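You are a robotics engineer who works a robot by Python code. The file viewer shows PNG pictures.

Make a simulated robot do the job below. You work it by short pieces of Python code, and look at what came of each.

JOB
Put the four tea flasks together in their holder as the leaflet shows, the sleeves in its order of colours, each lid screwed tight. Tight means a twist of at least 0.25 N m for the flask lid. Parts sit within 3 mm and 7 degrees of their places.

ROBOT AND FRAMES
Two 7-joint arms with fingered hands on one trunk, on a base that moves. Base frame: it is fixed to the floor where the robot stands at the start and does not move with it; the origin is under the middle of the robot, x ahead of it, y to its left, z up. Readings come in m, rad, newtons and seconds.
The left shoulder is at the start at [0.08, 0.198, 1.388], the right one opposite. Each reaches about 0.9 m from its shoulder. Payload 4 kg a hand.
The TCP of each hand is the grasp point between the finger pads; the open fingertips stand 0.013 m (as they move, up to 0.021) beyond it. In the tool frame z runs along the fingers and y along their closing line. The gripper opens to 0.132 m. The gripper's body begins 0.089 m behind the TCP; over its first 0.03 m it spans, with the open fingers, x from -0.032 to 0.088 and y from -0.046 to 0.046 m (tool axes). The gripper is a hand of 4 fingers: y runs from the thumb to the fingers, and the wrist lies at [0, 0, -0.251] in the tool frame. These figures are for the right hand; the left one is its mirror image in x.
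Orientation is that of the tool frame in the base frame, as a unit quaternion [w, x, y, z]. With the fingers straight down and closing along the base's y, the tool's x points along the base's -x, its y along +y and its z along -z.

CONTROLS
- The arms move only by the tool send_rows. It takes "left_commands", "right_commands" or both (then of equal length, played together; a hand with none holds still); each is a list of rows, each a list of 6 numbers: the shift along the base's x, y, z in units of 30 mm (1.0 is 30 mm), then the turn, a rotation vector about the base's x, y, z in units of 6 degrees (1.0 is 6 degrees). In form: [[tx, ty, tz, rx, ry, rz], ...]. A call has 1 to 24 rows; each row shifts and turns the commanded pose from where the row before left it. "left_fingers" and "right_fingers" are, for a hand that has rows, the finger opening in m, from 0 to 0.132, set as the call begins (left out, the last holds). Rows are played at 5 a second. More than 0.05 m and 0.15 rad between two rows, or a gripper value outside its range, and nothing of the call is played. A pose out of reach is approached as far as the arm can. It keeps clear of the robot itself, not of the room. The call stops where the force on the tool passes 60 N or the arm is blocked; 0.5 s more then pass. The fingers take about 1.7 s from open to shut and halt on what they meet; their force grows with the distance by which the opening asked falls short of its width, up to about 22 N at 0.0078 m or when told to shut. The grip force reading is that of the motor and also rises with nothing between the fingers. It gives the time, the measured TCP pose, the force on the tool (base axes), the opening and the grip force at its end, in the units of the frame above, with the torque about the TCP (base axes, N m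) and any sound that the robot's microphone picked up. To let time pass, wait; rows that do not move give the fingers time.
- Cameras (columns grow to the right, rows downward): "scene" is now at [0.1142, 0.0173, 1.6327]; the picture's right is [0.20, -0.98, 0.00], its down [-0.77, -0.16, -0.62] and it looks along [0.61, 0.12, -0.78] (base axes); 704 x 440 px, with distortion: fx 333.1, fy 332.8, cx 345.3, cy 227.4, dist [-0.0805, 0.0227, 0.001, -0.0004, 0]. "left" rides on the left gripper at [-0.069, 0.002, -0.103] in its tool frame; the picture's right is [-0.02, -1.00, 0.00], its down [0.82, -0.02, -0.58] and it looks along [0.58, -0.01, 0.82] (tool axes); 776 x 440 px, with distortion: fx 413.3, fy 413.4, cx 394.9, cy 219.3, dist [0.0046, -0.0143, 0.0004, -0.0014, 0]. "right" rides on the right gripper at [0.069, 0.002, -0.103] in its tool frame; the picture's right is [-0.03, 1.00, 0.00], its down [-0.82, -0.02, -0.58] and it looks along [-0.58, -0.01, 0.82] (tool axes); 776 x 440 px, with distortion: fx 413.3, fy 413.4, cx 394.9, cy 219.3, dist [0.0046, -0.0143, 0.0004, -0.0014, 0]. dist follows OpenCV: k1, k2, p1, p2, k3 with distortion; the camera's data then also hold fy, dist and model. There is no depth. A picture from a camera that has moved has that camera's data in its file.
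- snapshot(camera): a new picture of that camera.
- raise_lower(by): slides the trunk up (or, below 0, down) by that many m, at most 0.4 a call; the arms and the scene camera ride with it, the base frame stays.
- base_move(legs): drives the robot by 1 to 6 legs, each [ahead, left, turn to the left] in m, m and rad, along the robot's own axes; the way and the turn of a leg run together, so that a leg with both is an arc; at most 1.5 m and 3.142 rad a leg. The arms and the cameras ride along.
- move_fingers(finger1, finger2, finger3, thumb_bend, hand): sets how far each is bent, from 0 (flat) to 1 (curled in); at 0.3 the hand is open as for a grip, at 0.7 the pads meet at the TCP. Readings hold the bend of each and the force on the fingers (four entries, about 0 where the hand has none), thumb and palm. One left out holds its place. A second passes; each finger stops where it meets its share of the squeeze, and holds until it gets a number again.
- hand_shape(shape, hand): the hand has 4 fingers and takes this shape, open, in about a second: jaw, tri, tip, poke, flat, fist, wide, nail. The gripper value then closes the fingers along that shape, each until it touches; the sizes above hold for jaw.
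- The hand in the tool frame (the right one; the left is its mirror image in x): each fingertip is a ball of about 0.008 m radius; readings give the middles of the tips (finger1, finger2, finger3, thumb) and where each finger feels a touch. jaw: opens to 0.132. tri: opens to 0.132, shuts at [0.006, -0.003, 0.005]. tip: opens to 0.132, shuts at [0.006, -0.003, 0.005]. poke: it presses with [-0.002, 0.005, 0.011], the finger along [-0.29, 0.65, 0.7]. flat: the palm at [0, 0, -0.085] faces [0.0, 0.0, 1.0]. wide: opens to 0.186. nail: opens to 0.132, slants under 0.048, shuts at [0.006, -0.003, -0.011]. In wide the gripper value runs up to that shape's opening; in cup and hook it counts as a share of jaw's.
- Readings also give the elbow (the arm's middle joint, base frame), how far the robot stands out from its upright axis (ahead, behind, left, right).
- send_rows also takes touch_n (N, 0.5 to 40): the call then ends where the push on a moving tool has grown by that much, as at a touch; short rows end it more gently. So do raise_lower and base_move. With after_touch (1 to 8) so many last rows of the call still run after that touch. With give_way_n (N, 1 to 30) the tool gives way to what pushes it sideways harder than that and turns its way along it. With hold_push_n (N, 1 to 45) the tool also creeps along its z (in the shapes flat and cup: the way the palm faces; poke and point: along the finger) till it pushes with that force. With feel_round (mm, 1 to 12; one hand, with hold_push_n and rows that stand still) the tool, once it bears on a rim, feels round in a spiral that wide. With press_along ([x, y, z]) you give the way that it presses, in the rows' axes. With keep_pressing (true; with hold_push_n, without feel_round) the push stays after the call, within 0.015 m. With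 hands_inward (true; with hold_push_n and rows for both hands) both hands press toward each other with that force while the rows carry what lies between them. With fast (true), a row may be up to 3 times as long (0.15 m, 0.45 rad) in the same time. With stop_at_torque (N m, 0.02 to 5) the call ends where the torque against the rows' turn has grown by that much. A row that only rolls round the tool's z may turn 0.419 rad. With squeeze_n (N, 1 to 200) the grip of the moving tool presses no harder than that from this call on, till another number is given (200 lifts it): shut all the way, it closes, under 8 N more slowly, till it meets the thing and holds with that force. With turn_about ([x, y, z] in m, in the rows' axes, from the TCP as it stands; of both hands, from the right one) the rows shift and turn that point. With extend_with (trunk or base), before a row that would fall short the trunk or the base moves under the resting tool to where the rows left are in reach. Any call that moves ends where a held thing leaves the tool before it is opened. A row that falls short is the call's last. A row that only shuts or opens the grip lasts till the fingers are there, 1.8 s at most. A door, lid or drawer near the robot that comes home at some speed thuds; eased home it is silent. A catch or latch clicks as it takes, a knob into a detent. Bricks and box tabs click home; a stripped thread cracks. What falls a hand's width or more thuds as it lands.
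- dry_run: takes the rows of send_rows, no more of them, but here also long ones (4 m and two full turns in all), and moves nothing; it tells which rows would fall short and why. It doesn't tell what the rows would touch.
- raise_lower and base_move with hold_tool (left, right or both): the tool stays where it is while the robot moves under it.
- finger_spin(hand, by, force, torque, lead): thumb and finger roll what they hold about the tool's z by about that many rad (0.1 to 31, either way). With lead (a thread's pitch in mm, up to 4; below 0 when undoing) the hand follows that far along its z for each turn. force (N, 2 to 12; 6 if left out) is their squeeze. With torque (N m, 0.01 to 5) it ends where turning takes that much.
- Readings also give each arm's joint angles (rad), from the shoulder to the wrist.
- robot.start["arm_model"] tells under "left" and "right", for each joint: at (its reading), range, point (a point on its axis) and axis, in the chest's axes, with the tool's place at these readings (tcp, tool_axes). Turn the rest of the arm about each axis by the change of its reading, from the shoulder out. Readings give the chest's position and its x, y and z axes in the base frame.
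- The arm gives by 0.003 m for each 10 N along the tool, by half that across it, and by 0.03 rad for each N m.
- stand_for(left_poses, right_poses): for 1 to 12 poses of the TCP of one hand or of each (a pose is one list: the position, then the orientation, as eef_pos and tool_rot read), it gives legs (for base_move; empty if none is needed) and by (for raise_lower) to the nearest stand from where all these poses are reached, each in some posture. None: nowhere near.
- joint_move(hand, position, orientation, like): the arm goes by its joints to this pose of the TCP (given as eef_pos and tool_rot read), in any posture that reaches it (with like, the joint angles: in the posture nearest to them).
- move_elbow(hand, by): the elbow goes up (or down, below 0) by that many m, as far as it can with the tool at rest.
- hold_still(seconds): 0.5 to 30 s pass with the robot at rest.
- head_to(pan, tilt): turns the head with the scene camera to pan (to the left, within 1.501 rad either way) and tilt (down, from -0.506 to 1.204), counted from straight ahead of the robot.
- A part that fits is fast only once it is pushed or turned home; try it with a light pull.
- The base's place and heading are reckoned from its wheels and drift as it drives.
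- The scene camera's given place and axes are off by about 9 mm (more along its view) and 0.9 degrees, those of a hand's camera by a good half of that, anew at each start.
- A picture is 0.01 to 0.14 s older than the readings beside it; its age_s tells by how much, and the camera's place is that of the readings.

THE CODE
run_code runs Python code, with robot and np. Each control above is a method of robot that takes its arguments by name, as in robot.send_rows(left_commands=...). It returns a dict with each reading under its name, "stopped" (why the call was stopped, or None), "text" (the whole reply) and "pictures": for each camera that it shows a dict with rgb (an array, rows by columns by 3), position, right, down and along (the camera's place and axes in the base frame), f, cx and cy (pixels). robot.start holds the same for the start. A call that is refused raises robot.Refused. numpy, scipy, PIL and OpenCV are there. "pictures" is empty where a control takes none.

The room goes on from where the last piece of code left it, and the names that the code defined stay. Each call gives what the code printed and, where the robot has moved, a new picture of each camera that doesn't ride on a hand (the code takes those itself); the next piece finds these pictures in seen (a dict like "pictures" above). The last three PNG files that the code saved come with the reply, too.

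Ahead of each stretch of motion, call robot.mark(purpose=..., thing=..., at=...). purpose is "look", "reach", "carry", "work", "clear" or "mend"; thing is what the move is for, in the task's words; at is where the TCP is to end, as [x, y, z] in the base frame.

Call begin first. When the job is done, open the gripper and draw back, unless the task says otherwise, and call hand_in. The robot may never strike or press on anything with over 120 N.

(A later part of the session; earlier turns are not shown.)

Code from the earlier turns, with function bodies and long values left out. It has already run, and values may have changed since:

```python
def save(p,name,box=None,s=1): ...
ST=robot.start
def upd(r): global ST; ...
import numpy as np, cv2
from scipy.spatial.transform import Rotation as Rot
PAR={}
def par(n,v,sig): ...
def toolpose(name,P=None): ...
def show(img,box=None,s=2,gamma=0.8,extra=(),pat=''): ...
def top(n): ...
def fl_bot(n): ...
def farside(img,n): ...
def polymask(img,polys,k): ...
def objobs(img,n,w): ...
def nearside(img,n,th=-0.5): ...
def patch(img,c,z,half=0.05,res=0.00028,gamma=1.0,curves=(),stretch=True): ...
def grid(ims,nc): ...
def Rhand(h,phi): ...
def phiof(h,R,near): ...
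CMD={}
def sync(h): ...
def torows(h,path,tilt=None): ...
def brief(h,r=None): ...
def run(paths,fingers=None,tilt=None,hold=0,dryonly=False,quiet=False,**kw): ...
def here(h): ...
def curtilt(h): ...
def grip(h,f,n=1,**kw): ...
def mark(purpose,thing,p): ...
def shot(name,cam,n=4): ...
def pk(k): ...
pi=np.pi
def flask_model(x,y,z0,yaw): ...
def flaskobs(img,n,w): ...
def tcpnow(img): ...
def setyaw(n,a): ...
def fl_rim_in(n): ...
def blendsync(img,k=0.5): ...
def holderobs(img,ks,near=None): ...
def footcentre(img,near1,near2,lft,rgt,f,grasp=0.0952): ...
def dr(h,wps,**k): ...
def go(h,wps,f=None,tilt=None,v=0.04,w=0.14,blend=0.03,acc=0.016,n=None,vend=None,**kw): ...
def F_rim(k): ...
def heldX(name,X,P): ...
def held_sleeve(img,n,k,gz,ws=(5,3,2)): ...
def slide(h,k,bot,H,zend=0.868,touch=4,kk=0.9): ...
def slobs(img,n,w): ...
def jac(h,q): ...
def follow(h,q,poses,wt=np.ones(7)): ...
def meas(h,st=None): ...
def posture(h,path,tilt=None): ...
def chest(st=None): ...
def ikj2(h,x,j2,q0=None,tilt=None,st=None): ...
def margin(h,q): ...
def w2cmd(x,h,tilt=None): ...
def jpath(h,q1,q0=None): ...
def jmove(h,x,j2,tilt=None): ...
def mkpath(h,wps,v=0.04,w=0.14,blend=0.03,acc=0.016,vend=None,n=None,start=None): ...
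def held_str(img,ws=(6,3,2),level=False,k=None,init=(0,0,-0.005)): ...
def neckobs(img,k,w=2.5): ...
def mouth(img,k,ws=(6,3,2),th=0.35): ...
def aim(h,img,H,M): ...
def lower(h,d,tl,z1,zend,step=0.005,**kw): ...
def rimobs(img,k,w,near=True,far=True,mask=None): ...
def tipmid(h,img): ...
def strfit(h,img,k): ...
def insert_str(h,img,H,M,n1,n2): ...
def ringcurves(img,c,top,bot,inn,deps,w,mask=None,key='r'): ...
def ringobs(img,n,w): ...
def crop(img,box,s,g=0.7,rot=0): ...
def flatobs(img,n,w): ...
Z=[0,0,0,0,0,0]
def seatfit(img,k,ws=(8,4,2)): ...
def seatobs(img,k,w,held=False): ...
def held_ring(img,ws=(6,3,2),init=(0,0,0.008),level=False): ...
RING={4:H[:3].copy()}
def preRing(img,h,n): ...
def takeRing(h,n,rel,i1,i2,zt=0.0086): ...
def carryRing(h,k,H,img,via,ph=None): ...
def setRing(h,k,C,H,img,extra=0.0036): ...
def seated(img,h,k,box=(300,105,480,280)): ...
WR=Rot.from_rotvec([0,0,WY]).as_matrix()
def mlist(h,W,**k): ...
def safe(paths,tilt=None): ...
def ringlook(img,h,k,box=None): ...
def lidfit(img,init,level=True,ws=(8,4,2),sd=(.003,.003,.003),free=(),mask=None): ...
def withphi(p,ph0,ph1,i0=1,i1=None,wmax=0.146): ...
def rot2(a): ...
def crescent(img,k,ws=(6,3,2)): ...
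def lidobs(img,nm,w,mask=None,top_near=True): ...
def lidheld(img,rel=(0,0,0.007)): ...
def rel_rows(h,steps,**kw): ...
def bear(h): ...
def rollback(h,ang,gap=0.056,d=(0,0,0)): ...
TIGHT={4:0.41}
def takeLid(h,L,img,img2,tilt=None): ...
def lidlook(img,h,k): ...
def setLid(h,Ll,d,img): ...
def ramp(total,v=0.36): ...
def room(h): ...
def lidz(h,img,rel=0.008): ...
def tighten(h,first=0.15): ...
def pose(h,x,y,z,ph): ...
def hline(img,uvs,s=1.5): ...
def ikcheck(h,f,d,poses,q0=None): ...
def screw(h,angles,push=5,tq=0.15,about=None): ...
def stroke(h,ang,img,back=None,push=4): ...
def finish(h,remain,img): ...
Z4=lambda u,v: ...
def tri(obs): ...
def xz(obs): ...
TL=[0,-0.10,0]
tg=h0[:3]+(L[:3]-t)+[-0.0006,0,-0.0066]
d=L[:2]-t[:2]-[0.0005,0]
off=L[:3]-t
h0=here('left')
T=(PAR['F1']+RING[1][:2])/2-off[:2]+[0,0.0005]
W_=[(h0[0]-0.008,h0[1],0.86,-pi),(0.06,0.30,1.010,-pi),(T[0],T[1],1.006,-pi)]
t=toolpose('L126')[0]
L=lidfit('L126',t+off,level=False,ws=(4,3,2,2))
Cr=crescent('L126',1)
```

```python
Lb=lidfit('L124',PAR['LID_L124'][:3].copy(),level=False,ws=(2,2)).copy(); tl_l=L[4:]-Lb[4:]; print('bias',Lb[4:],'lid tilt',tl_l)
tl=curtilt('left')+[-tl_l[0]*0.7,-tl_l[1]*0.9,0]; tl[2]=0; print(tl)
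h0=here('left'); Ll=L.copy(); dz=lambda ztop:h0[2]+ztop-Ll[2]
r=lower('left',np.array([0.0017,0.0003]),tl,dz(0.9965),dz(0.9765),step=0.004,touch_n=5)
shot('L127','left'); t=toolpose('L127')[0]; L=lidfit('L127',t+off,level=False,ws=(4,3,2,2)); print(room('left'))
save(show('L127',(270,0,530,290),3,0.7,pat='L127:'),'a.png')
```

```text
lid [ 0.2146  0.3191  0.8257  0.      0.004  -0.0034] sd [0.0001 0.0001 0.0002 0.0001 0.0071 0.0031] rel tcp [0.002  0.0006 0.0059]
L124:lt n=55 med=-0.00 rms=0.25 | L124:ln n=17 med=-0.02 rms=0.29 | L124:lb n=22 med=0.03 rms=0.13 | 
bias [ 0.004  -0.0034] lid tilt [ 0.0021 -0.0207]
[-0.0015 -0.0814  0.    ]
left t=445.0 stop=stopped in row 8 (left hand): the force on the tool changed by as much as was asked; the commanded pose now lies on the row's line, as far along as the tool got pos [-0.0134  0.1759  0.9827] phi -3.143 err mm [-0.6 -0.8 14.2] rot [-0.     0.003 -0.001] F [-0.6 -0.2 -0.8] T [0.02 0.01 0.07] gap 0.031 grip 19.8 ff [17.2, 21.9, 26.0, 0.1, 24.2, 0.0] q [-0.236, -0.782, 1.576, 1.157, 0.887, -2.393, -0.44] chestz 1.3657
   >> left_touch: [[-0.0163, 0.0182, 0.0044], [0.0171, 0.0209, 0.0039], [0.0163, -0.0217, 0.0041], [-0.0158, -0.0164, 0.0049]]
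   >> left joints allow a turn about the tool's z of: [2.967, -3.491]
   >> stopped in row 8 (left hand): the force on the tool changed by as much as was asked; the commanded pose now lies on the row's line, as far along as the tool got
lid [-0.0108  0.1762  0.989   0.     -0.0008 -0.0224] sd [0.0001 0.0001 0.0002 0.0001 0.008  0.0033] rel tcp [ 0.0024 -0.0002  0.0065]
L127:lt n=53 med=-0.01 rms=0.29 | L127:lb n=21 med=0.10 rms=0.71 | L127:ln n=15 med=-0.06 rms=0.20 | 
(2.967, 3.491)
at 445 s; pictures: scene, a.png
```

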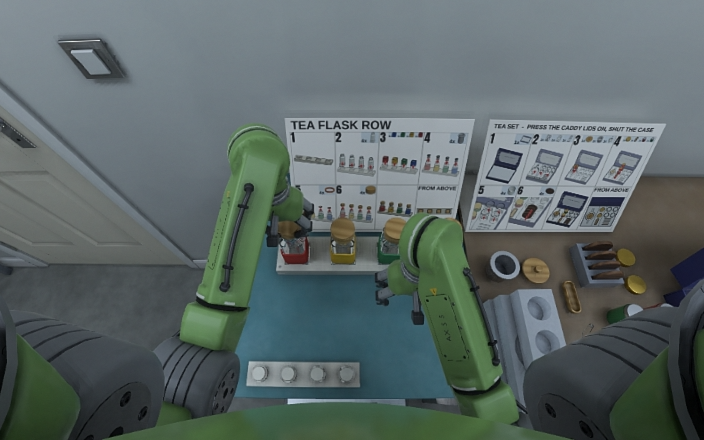

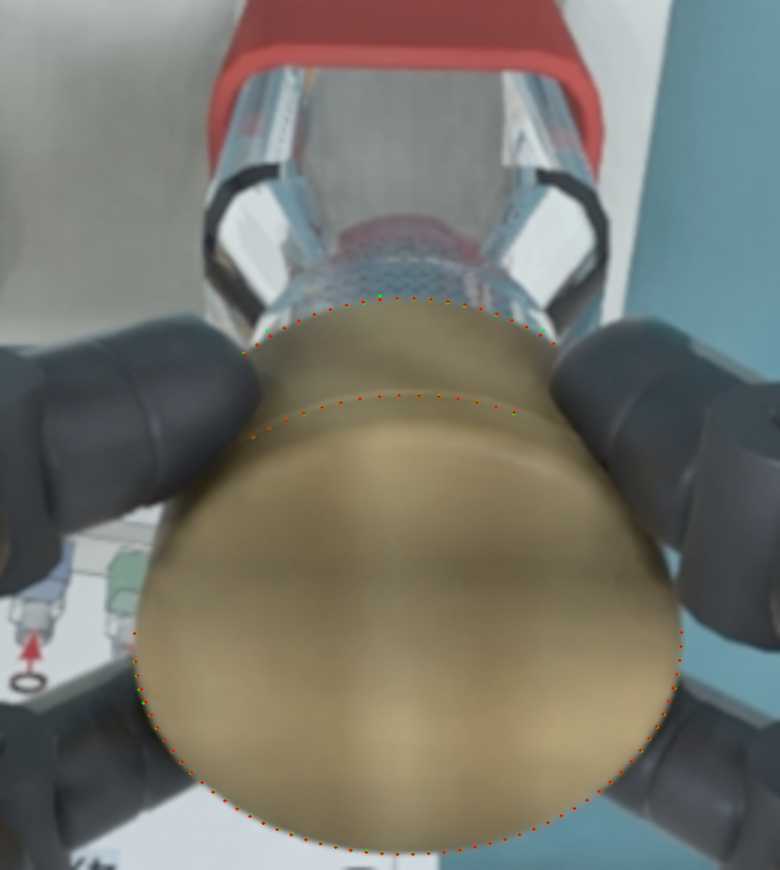

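```python
mark('work','lid for flask 1',(*here('left')[:2],0.972))
r=rel_rows('left',[(0,0,0)]*4,hold_push_n=5,press_along=[0,0,-1]); b=bear('left')
shot('L128','left'); t=toolpose('L128')[0]; L=lidfit('L128',t+[0.0024,-0.0003,0.0066],level=False,ws=(4,3,2,2))
save(show('L128',(270,0,530,290),3,0.7,pat='L128:'),'a.png')
```

```text
left t=446.3 stop=None pos [-0.0138  0.1781  0.9749] phi -3.143 err mm [0. 0. 0.] rot [0. 0. 0.] F [-0.5 -0.3 -0.2] T [ 0.03  0.   -0.02] gap 0.0313 grip 15.0 ff [14.1, 18.0, 21.9, 0.1, 20.2, 0.0] q [-0.234, -0.775, 1.546, 1.166, 0.867, -2.365, -0.461] chestz 1.3657
   >> left_mean force: [0.17, -0.05, -0.12]
   >> left_touch: [[-0.0156, 0.0179, 0.0037], [0.0167, 0.0208, 0.0042], [0.0155, -0.022, 0.0039], [-0.0159, -0.018, 0.0058]]
   >> right_mean force: [0.08, -0.17, -0.17]
   >> left joints allow a turn about the tool's z of: [2.967, -3.491]
bears at mm [ -19.1 -174. ] F [-0.4615 -0.2776 -0.2   ] T [ 0.0296  0.0048 -0.02  ]
lid [-0.0111  0.1777  0.9814  0.      0.0018 -0.0242] sd [0.0001 0.0001 0.0002 0.0001 0.0079 0.0034] rel tcp [ 0.0023 -0.0001  0.0065]
L128:lt n=54 med=0.01 rms=0.24 | L128:lb n=21 med=0.12 rms=0.68 | L128:ln n=15 med=-0.04 rms=0.19 |
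at 446 s; pictures: scene, a.png
```

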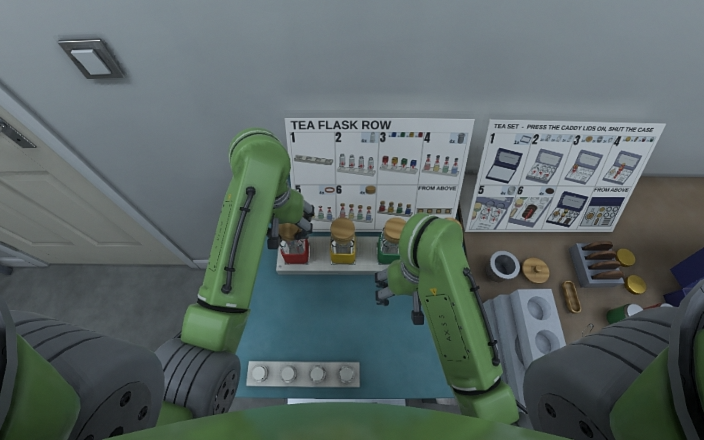

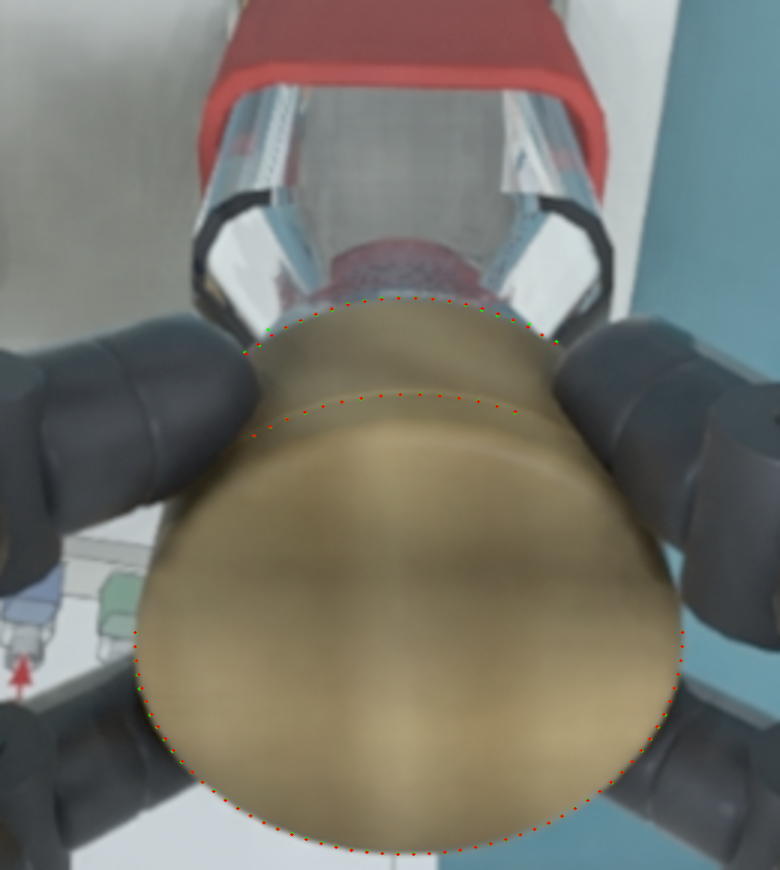

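```python
rv_=WR@np.array([0,0.02,0])/np.radians(6)
rows=[[0,0,0,*map(float,rv_*0.5)]]*2+[Z]*2
r=upd(robot.send_rows(left_commands=rows,hold_push_n=4,press_along=[0,0,-1])); sync('left'); brief('left'); b=bear('left')
shot('L129','left'); t=toolpose('L129')[0]; L=lidfit('L129',t+[0.0024,-0.0003,0.0066],level=False,ws=(4,3,2,2)); print(curtilt('left'))
ang=[0.07]+[0.146]*16+[0.07]
o=robot.dry_run(left_commands=[[0,0,0,0,0,float(-a/np.radians(6))] for a in ang]); print(o['text'] if isinstance(o,dict) else o)
save(show('L129',(270,0,530,290),3,0.7,pat='L129:'),'a.png')
```

```text
left t=447.6 stop=None pos [-0.0134  0.176   0.9727] phi -3.145 err mm [0. 0. 0.] rot [0. 0. 0.] F [-0.8  0.5  4.4] T [ 0.03  0.04 -0.01] gap 0.0315 grip 22.1 ff [19.6, 22.7, 27.2, 0.0, 25.1, 0.1] q [-0.232, -0.757, 1.545, 1.138, 0.874, -2.37, -0.459] chestz 1.3662
   >> left_mean force: [-0.93, 0.25, 4.03]
   >> left_touch: [[-0.0156, 0.0176, 0.0039], [0.0173, 0.0212, 0.0042], [0.0165, -0.0216, 0.0037], [-0.0158, -0.0168, 0.0049]]
   >> right_mean force: [0.13, -0.04, 0.09]
   >> left joints allow a turn about the tool's z of: [2.793, -3.491]
bears at mm [-4.8  5.8] F [-0.7871  0.48    4.4   ] T [ 0.0347  0.036  -0.01  ]
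lid [-0.0108  0.1761  0.9792  0.      0.0086 -0.0024] sd [0.0001 0.0001 0.0002 0.0001 0.0081 0.0033] rel tcp [ 0.0024 -0.0002  0.007 ]
L129:lt n=54 med=-0.01 rms=0.22 | L129:lb n=22 med=-0.01 rms=0.80 | L129:ln n=14 med=0.01 rms=0.23 | 
[-0.0009 -0.0643 -0.    ]
every row is in reach
left fingertips at the last pose, as now bent (base frame): [[0.861, 0.259, 0.965], [0.828, 0.245, 0.967], [0.852, 0.201, 0.967], [0.882, 0.223, 0.964]]
at 448 s; pictures: scene, a.png
```

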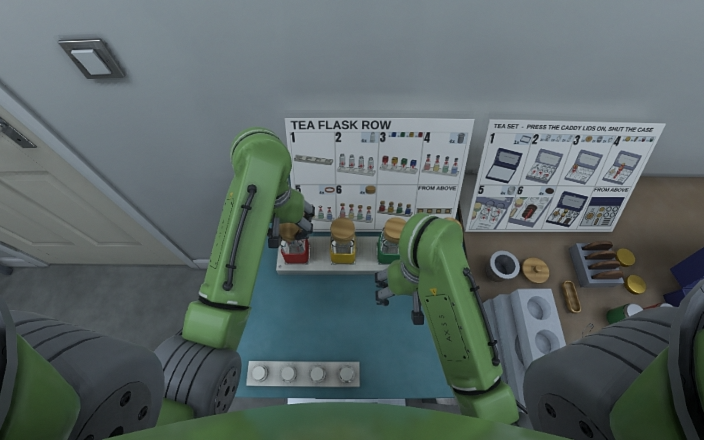

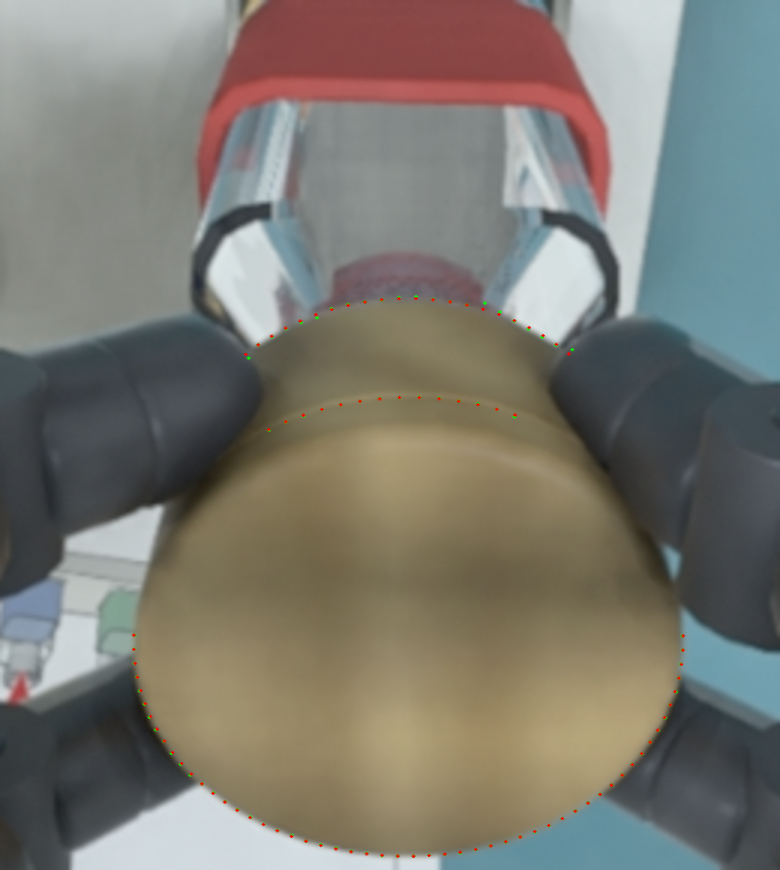

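```python
p0=here('left')[3]; z0=meas('left')[0][2]
rows=[[0,0,0,0,0,float(-a/np.radians(6))] for a in ang]
r=upd(robot.send_rows(left_commands=rows,hold_push_n=4,press_along=[0,0,-1],stop_at_torque=0.15,turn_about=[float(v) for v in WR@np.r_[L[:2]-t[:2],0]]))
if not r['stopped']: CMD['left']['phi']=p0-sum(ang)
sync('left'); brief('left'); print('turned',p0-here('left')[3],'sank',z0-meas('left')[0][2],curtilt('left'))
shot('L130','left'); t=toolpose('L130')[0]; L=lidfit('L130',t+np.r_[rot2(-sum(ang))@[0.0024,-0.0002],0.0073],level=False,ws=(5,3,2,2)); print(room('left'))
save(show('L130',(270,0,530,290),3,0.7,pat='L130:'),'a.png')
TURNED=p0-here('left')[3]
```

```text
left t=451.7 stop=None pos [-0.009   0.1782  0.9705] phi -5.619 err mm [0. 0. 0.] rot [0. 0. 0.] F [0.3 0.2 3.2] T [-0.05 -0.08  0.07] gap 0.0315 grip 21.6 ff [20.4, 25.1, 29.5, 0.0, 27.4, 0.0] q [-0.185, -0.473, 1.25, 1.243, 1.344, -2.862, -2.546] chestz 1.3662
   >> left_touch: [[-0.0158, 0.0182, 0.0034], [0.0171, 0.0211, 0.0036], [0.0154, -0.0208, 0.0043], [-0.0149, -0.0175, 0.0053]]
   >> left joints allow a turn about the tool's z of: [0.349, -5.934]
turned 2.4736981619192613 sank 0.0021999999999999797 [-0.0343  0.0483 -0.0001]
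lid [-0.0116  0.1769  0.9774  0.     -0.0077  0.0075] sd [0.0001 0.0001 0.0002 0.0001 0.0077 0.0068] rel tcp [-0.0023 -0.0013  0.007 ]
L130:lt n=51 med=0.06 rms=0.29 | L130:lb n=20 med=0.13 rms=0.57 | L130:ln n=9 med=-0.01 rms=0.12 | 
(0.349, 5.934)
at 452 s; pictures: scene, a.png
```

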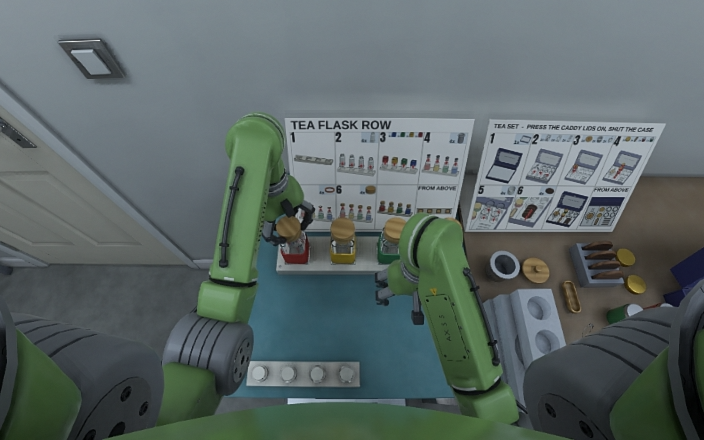

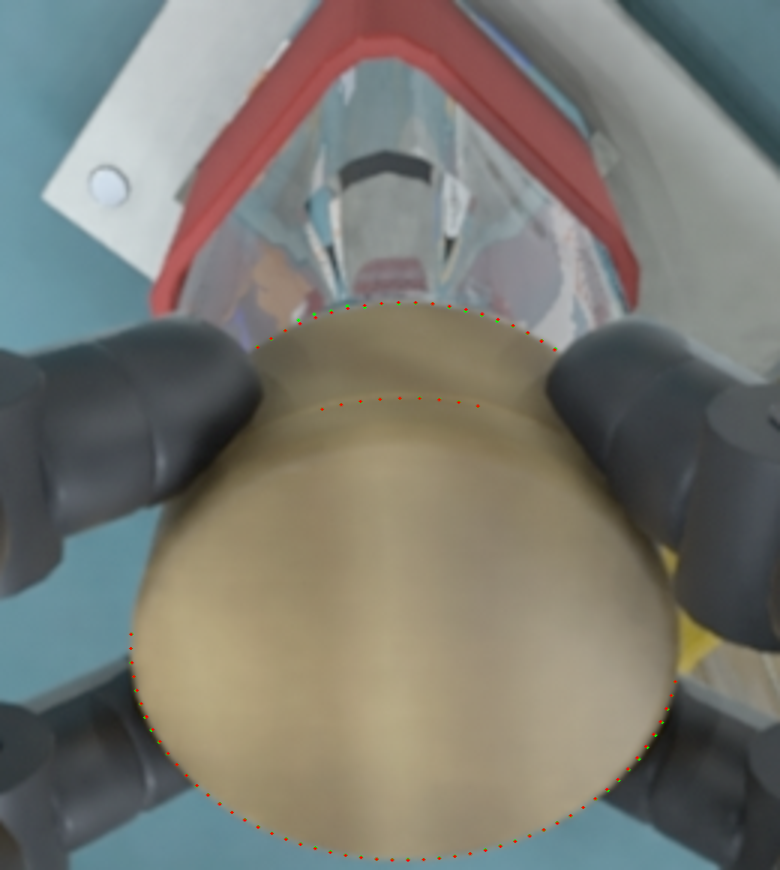

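```python
tc=np.r_[rot2(-sum(ang))@np.array([-0.0009,-0.0643]),0]; tc=(tc+curtilt('left'))/2; tc[2]=0
rv0=(Rot.from_rotvec([0,0,0.125])*Rot.from_rotvec(-tc)).as_rotvec(); print(rv0,np.linalg.norm(rv0))
back=5.75; rest=back-0.125; n=int(np.ceil(rest/0.405+0.5)); w=np.ones(n); w[-1]=0.5; w=w/w.sum()*rest
s=WR@np.r_[L[:2]-t[:2],0.001]/0.03
rows=[Z,[*map(float,s),*map(float,WR@rv0/np.radians(6))]]+[[0,0,0,0,0,float(a/np.radians(6))] for a in w]
o=robot.dry_run(left_commands=rows); print(o['text'])
assert 'every row is in reach' in o['text']
p0=here('left')[3]; r=upd(robot.send_rows(left_commands=rows,left_fingers=0.056)); CMD['left']['phi']=p0+back; sync('left'); brief('left'); print(curtilt('left'))
L,t=lidz('left','L131',0.007); save(show('L131',(270,0,530,290),3,0.7,pat='L131:'),'a.png')
o=robot.dry_run(left_commands=[[0,0,0,0,0,float(-a/np.radians(6))] for a in ramp(5.75)]); print(o['text'])
```

```text
[ 0.0397 -0.0474  0.125 ] 0.13940874575493542
every row is in reach
left fingertips at the last pose, as now bent (base frame): [[0.876, 0.252, 0.966], [0.84, 0.257, 0.966], [0.839, 0.206, 0.966], [0.876, 0.211, 0.965]]
left t=456.8 stop=None pos [-0.0113  0.1758  0.97  ] phi 0.135 err mm [0. 0. 0.] rot [0. 0. 0.] F [ 0.4 -0.6  0.1] T [0.01 0.04 0.01] gap 0.056 grip 0.1 ff [0.0, 0.1, 0.0, 0.1, 0.0, 0.1] q [-0.216, -0.681, 1.545, 1.04, 0.956, -2.454, 2.873] chestz 1.3683
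   >> left joints allow a turn about the tool's z of: [6.109, -0.175]
[-0.0065  0.0031  0.    ]
lid [-0.0112  0.1763  0.9769  0.     -0.     -0.    ] sd [0.0001 0.0001 0.0002 0.0001 0.0001 0.0001] rel tcp [-0.0002  0.0004  0.0073]
L131:lt n=54 med=0.01 rms=0.24 | L131:lb n=22 med=-0.18 rms=0.81 | L131:ln n=7 med=0.50 rms=1.35 | 
LID TOP 0.9769
every row is in reach
left fingertips at the last pose, as now bent (base frame): [[0.856, 0.271, 0.965], [0.825, 0.254, 0.965], [0.859, 0.191, 0.965], [0.891, 0.208, 0.965]]
at 457 s; pictures: scene, a.png
```

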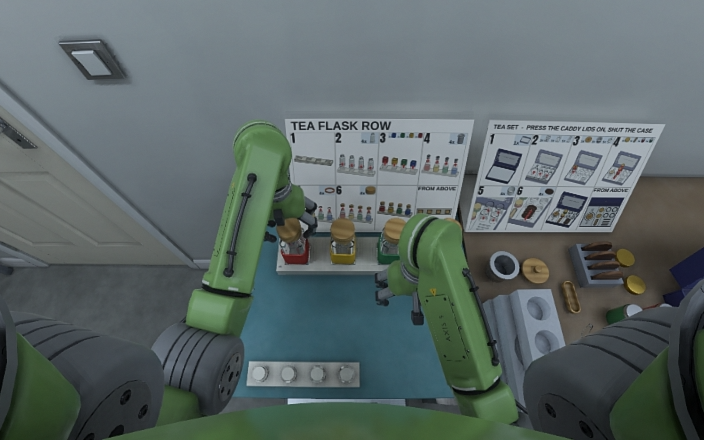

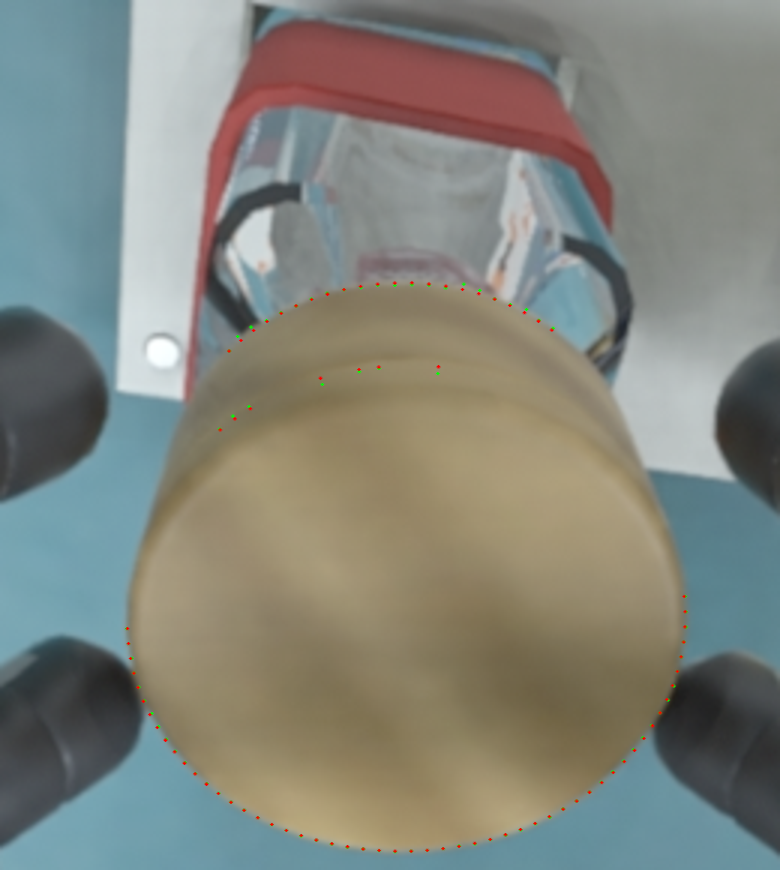

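```python
r,L,t=stroke('left',5.78,'L132',back=5.76)
if not r['stopped'] and L[2]>0.9738 and np.abs(L[:2]-t[:2]).max()<0.0025:
    r,L,t=stroke('left',5.78,'L133',back=5.76)
```

```text
left t=462.3 stop=None pos [-0.0091  0.1749  0.965 ] phi -5.654 err mm [0. 0. 0.] rot [0. 0. 0.] F [-0.8  1.5  3.3] T [0.01 0.03 0.03] gap 0.0345 grip 22.4 ff [20.6, 22.6, 20.7, 0.1, 22.8, 0.0] q [-0.22, -0.435, 1.087, 1.415, 1.319, -2.883, -2.546] chestz 1.3681
   >> left_touch: [[-0.0169, 0.0199, 0.0052], [0.0162, 0.0208, 0.0044], [0.0168, -0.0196, 0.0035], [-0.0159, -0.0196, 0.0039]]
   >> left joints allow a turn about the tool's z of: [0.349, -5.934]
turned 5.79 rad, sank 4.7 mm
lid [-0.0099  0.1759  0.975   0.     -0.      0.    ] sd [0.0001 0.0001 0.0001 0.0001 0.0001 0.0001] rel tcp [-0.0003  0.0006  0.0093]
L132a:lt n=49 med=-0.01 rms=0.21 | L132a:lb n=22 med=0.23 rms=0.51 | L132a:ln n=10 med=-0.17 rms=0.32 | 
LID TOP 0.9750
(0.349, 5.934)
left t=467.2 stop=None pos [-0.0091  0.1753  0.965 ] phi 0.117 err mm [0. 0. 0.] rot [0. 0. 0.] F [0.4 0.1 0. ] T [0.02 0.   0.02] gap 0.0565 grip 0.0 ff [0.1, 0.0, 0.1, 0.0, 0.0, 0.0] q [-0.218, -0.703, 1.574, 1.011, 0.911, -2.398, 2.813] chestz 1.3681
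   >> left joints allow a turn about the tool's z of: [6.109, -0.175]
lid [-0.0092  0.1765  0.9758  0.     -0.      0.    ] sd [0.0001 0.0001 0.0002 0.0001 0.0001 0.0001] rel tcp [0.0009 0.0007 0.0101]
L132b:lt n=54 med=-0.11 rms=0.95 | L132b:lb n=17 med=1.59 rms=1.74 | L132b:ln n=7 med=-1.51 rms=1.61 | 
LID TOP 0.9758
left t=472.9 stop=None pos [-0.011   0.1758  0.9633] phi -5.672 err mm [0. 0. 0.] rot [0. 0. 0.] F [-1.7  0.   1.9] T [0.01 0.   0.03] gap 0.0353 grip 21.4 ff [20.3, 21.4, 21.2, 0.1, 20.0, 0.0] q [-0.218, -0.419, 1.049, 1.436, 1.318, -2.883, -2.567] chestz 1.3681
   >> left_touch: [[-0.0157, 0.0189, 0.005], [0.0163, 0.0194, 0.0048], [0.0161, -0.0204, 0.0046], [-0.0156, -0.0202, 0.0045]]
   >> left joints allow a turn about the tool's z of: [0.349, -5.934]
turned 5.79 rad, sank 1.2 mm
lid [-0.0103  0.1762  0.9734  0.     -0.      0.    ] sd [0.0001 0.0001 0.0001 0.0001 0.0001 0.0001] rel tcp [-0.0002  0.      0.0105]
L133a:lt n=49 med=-0.07 rms=0.18 | L133a:lb n=21 med=0.37 rms=0.72 | L133a:ln n=8 med=-0.29 rms=0.30 | 
LID TOP 0.9734
(0.349, 5.934)
left t=477.6 stop=None pos [-0.0101  0.1766  0.9634] phi 0.099 err mm [0. 0. 0.] rot [0. 0. 0.] F [ 0.3 -0.4 -0.2] T [0.01 0.02 0.  ] gap 0.0555 grip 0.1 ff [0.0, 0.0, 0.0, 0.0, 0.0, 0.0] q [-0.216, -0.684, 1.545, 1.033, 0.934, -2.426, 2.813] chestz 1.3651
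   >> left joints allow a turn about the tool's z of: [6.109, -0.175]
lid [-0.0108  0.1769  0.9724  0.     -0.      0.    ] sd [0.0001 0.0001 0.0002 0.0001 0.0001 0.0001] rel tcp [-0.0006  0.0002  0.0091]
L133b:lt n=54 med=-0.01 rms=0.30 | L133b:lb n=22 med=0.29 rms=0.56 | L133b:ln n=4 med=-0.18 rms=0.33 | 
LID TOP 0.9724
at 478 s; pictures: scene, a.png
```

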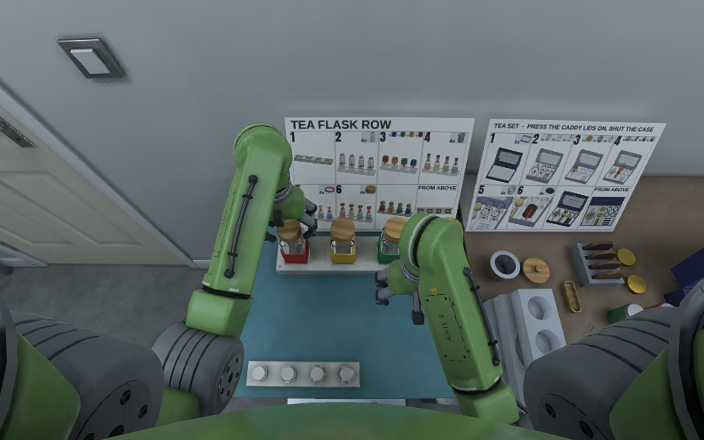

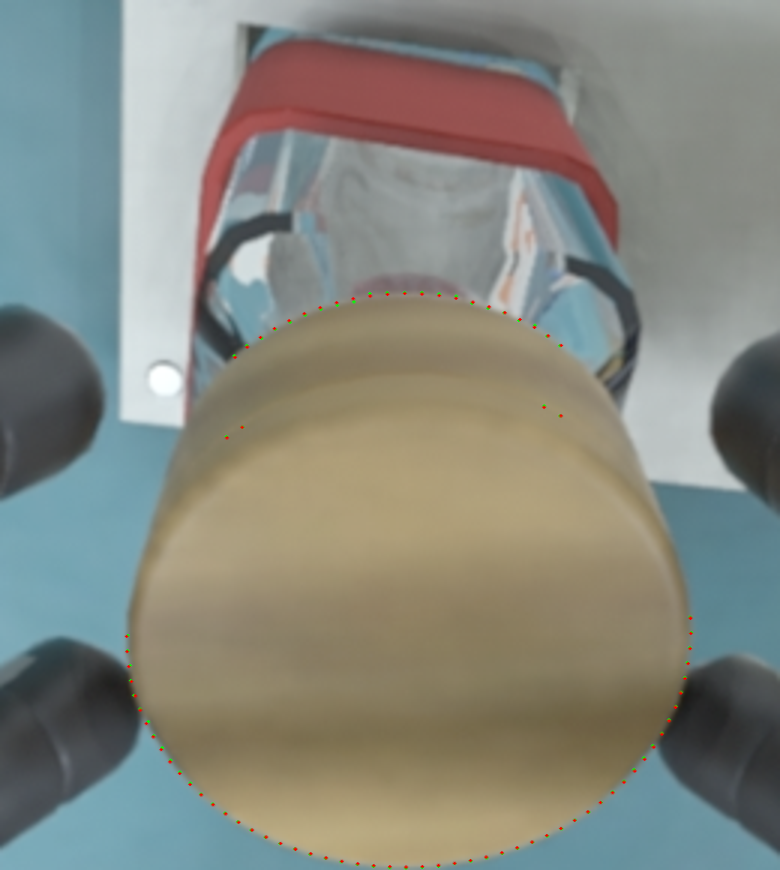

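```python
r,L=finish('left',5.05,'L134')
if r['stopped'] and L[2]<0.9715:
    TIGHT[1]=tighten('left',0.135)
    L,t=lidz('left','L135',0.010); save(show('L135',(270,0,530,300),3,0.7,pat='L135:'),'a.png')
print(TIGHT)
```

```text
[0.15 0.32 0.32 0.32 0.32 0.32 0.32 0.32 0.32 0.32 0.32 0.26 0.22 0.18 0.15 0.15 0.15 0.15 0.15 0.15 0.15 0.15 0.15 0.15] 5.46
left t=484.1 stop=stopped in row 24 (left hand): the torque grew by the amount asked; the commanded pose is now the measured one pos [-0.0109  0.1774  0.9601] phi -5.010 err mm [0. 0. 0.] rot [0. 0. 0.] F [ 1.7  0.8 -0.6] T [ 0.01  0.   -0.32] gap 0.0333 grip 21.9 ff [22.1, 22.2, 23.2, 0.0, 24.6, 0.1] q [-0.22, -0.442, 1.091, 1.41, 1.272, -2.836, -1.95] chestz 1.3651
   >> left_touch: [[-0.016, 0.02, 0.0038], [0.0158, 0.0205, 0.0054], [0.0162, -0.0184, 0.0045], [-0.0164, -0.0185, 0.0051]]
   >> left joints allow a turn about the tool's z of: [1.047, -5.236]
   >> stopped in row 24 (left hand): the torque grew by the amount asked; the commanded pose is now the measured one
turned 5.11 rad, sank 3.2 mm
lid [-0.0117  0.1767  0.9704  0.      0.      0.    ] sd [0.0001 0.0001 0.0002 0.0001 0.0001 0.0001] rel tcp [-0.0011 -0.0002  0.0104]
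L134:lt n=44 med=-0.02 rms=0.32 | L134:lb n=22 med=-0.07 rms=0.46 | L134:ln n=11 med=0.11 rms=0.23 | 
LID TOP 0.9704
(1.047, 5.236)
left t=485.8 stop=None pos [-0.0111  0.1772  0.96  ] phi -5.135 err mm [0. 0. 0.] rot [0. 0. 0.] F [1.5 1.1 0.7] T [-0.02 -0.09  0.24] gap 0.0333 grip 21.6 ff [21.0, 23.0, 20.2, 0.0, 25.8, 0.0] q [-0.22, -0.443, 1.086, 1.408, 1.248, -2.808, -2.1] chestz 1.3666
   >> left_touch: [[-0.0159, 0.0202, 0.0044], [0.0159, 0.0207, 0.0048], [0.016, -0.0193, 0.0042], [-0.017, -0.0177, 0.0047]]
   >> left joints allow a turn about the tool's z of: [0.873, -5.411]
turned 0.12 rad, sank 0.1 mm
Tz 0.24
left t=486.7 stop=None pos [-0.0111  0.1772  0.9599] phi -5.181 err mm [0. 0. 0.] rot [0. 0. 0.] F [0.5 0.1 1. ] T [-0.01 -0.03  0.5 ] gap 0.0333 grip 22.1 ff [20.6, 24.5, 19.7, 0.1, 25.7, 0.0] q [-0.218, -0.436, 1.075, 1.414, 1.255, -2.817, -2.138] chestz 1.3664
   >> left_touch: [[-0.0155, 0.0198, 0.0036], [0.0152, 0.0203, 0.0051], [0.0159, -0.0198, 0.0045], [-0.0171, -0.0177, 0.0051]]
   >> left joints allow a turn about the tool's z of: [0.873, -5.411]
turned 0.05 rad, sank 0.1 mm
Tz 0.5
lid [-0.0115  0.1768  0.97    0.     -0.      0.    ] sd [0.0001 0.0001 0.0001 0.0001 0.0001 0.0001] rel tcp [-0.0008  0.      0.0107]
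L135:lt n=47 med=-0.01 rms=0.24 | L135:lb n=22 med=0.12 rms=0.73 | L135:ln n=8 med=-0.04 rms=0.18 | 
LID TOP 0.9700
{4: 0.41, 3: 0.57, 2: 0.44, 1: 0.5}
at 487 s; pictures: scene, a.png
```

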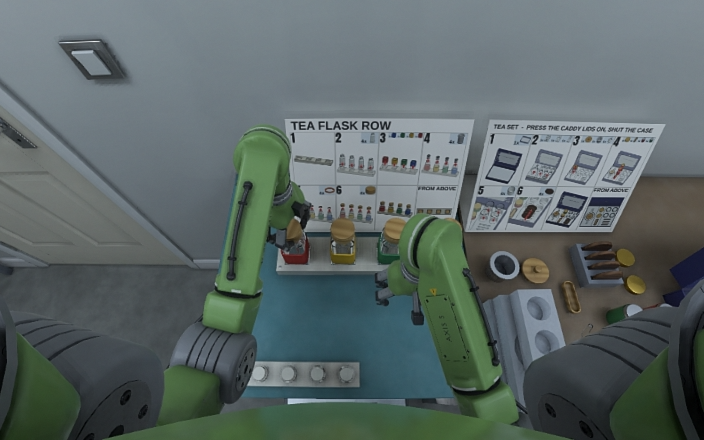

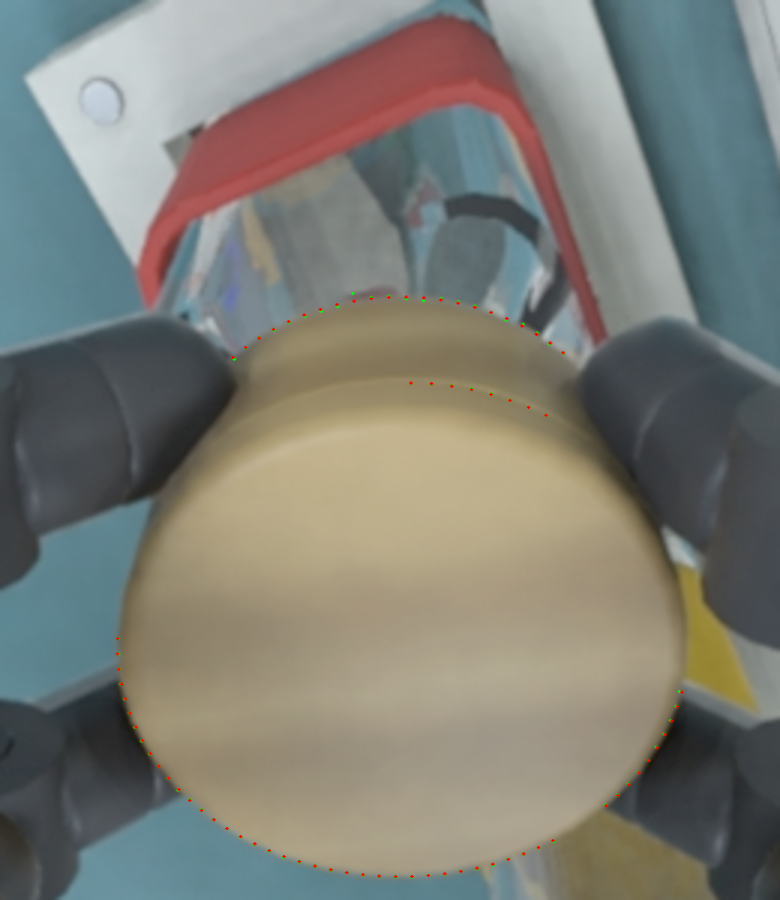

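```python
h0=here('left'); mark('clear','lid for flask 1',(h0[0]-0.2,h0[1],1.01))
r=grip('left',0.066); sync('left'); h0=here('left')
W_=[(h0[0],h0[1],1.012,h0[3]+0.45)]
mlist('left',W_)
r=go('left',W_)
shot('L136','left'); L=lidfit('L136',[-0.0115,0.1765,0.970],level=False,ws=(6,3,2)); save(show('L136',None,2,0.7,pat='L136:'),'a.png')
if meas('left')[0][2]>1.0:
    r=upd(robot.base_move(legs=[[-0.2,0.0,0.0]])); print(r['stopped'],ST['robot x, y, heading'])
    par('s_5',np.zeros(3),np.array([.004,.003,.004])); STAND='5'; sync('left'); sync('right'); brief('left'); brief('right')
    shot('S137','scene'); shot('L137','left'); shot('R137','right')
    save(show('S137',(270,55,480,230),6,0.7,pat='zzz'),'b.png'); save(show('R137',None,2,0.7,pat='zzz'),'c.png')
```

```text
left t=488.1 stop=None pos [-0.0111  0.177   0.9597] phi -5.198 err mm [-0.1 -0.2 -0.2] rot [ 0.     0.    -0.016] F [ 0.3  0.2 -0.8] T [ 0.    0.04 -0.03] gap 0.0655 grip 0.0 ff [0.0, 0.0, 0.0, 0.0, 0.0, 0.0] q [-0.22, -0.436, 1.075, 1.414, 1.258, -2.82, -2.149] chestz 1.3663
   >> left_mean force: [0.16, -0.09, 0.83]
   >> right_mean force: [0.14, -0.07, -0.1]
   >> left joints allow a turn about the tool's z of: [0.873, -5.411]
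n 6 min -0.0127 at [-0.011  0.177  1.012 -4.748] [-0.22 -0.6   1.51  1.15] end -0.0127 [-0.22 -0.6   1.51  1.15  1.28 -2.84 -1.68]
Traceback (most recent call last):
  File "code174", line 5, in <module>
    r=go('left',W_)
  File "code29", line 8, in go
    p={h:mkpath(h,wps,v,w,blend,acc,vend,n)}; safe(p,{h:tilt})
                                              ~~~~^^^^^^^^^^^^
  File "code112", line 5, in safe
    if m<min(-0.012,m0-0.002): raise RuntimeError('near trunk %s %.3f %s'%(h,m,Q[-1]))
                               ^^^^^^^^^^^^^^^^^^^^^^^^^^^^^^^^^^^^^^^^^^^^^^^^^^^^^^^
RuntimeError: near trunk left -0.013 [-0.2199 -0.6016  1.5053  1.1522  1.2781 -2.8417 -1.6805]
at 488 s; pictures: scene
```

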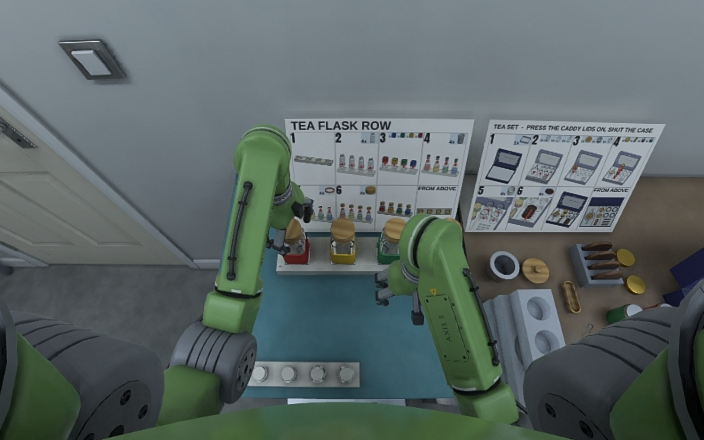

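```python
W_=[(h0[0]+0.002,h0[1],1.005,h0[3]+0.4)]
mlist('left',W_)
r=go('left',W_)
shot('L136','left'); L=lidfit('L136',[-0.0115,0.1765,0.970],level=False,ws=(6,3,2)); save(show('L136',None,2,0.7,pat='L136:'),'a.png')
if meas('left')[0][2]>0.998:
    r=upd(robot.base_move(legs=[[-0.2,0.0,0.0]])); print(r['stopped'],ST['robot x, y, heading'])
    par('s_5',np.zeros(3),np.array([.004,.003,.004])); STAND='5'; sync('left'); sync('right'); brief('left'); brief('right')
    shot('S137','scene'); shot('L137','left'); shot('R137','right')
    save(show('S137',(270,55,480,230),6,0.7,pat='zzz'),'b.png'); save(show('R137',None,2,0.7,pat='zzz'),'c.png')
```

```text
n 6 min -0.0105 at [-0.009  0.177  1.005 -4.798] [-0.22 -0.57  1.45  1.18] end -0.0105 [-0.22 -0.57  1.45  1.18  1.28 -2.84 -1.73]
left t=489.6 stop=None pos [-0.0076  0.178   1.006 ] phi -4.795 err mm [1.5 1.  1. ] rot [-0.001  0.001  0.002] F [-1.2 -0.3 -0.4] T [0.01 0.01 0.05] gap 0.0656 grip 0.1 ff [0.1, 0.0, 0.0, 0.0, 0.0, 0.1] q [-0.215, -0.576, 1.454, 1.176, 1.272, -2.833, -1.74] chestz 1.3663
   >> left joints allow a turn about the tool's z of: [1.222, -4.887]
lid [-0.0109  0.1772  0.9709  0.      0.0085  0.0076] sd [0.0001 0.0001 0.0003 0.0001 0.0057 0.0116] rel tcp [-0.0033 -0.001  -0.0351]
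L136:lt n=34 med=-0.06 rms=0.17 | L136:lb n=23 med=-0.05 rms=0.20 | L136:ln n=5 med=-0.13 rms=0.44 | 
None [0.2271, 0.2072, -0.16]
left t=491.8 stop=None pos [-0.2073  0.1769  1.0067] phi -4.795 err mm [0. 0. 0.] rot [0. 0. 0.] F [-0.4  0.1  0.1] T [0.02 0.01 0.  ] gap 0.0657 grip 0.1 ff [0.0, 0.1, 0.0, 0.0, 0.1, 0.0] q [-0.215, -0.576, 1.452, 1.176, 1.272, -2.834, -1.74] chestz 1.3665
right t=491.8 stop=None pos [-0.3348 -0.069   0.9142] phi 3.150 err mm [0. 0. 0.] rot [0. 0. 0.] F [ 0.8 -0.5 -0.4] T [-0.02  0.01 -0.01] gap 0.0624 grip 0.1 ff [0.0, 0.0, 0.0, 0.1, 0.1, 0.1] q [-0.339, -0.789, 0.857, 1.888, 2.11, 2.564, 0.871] chestz 1.3665
at 492 s; pictures: scene, a.png, b.png, c.png
```

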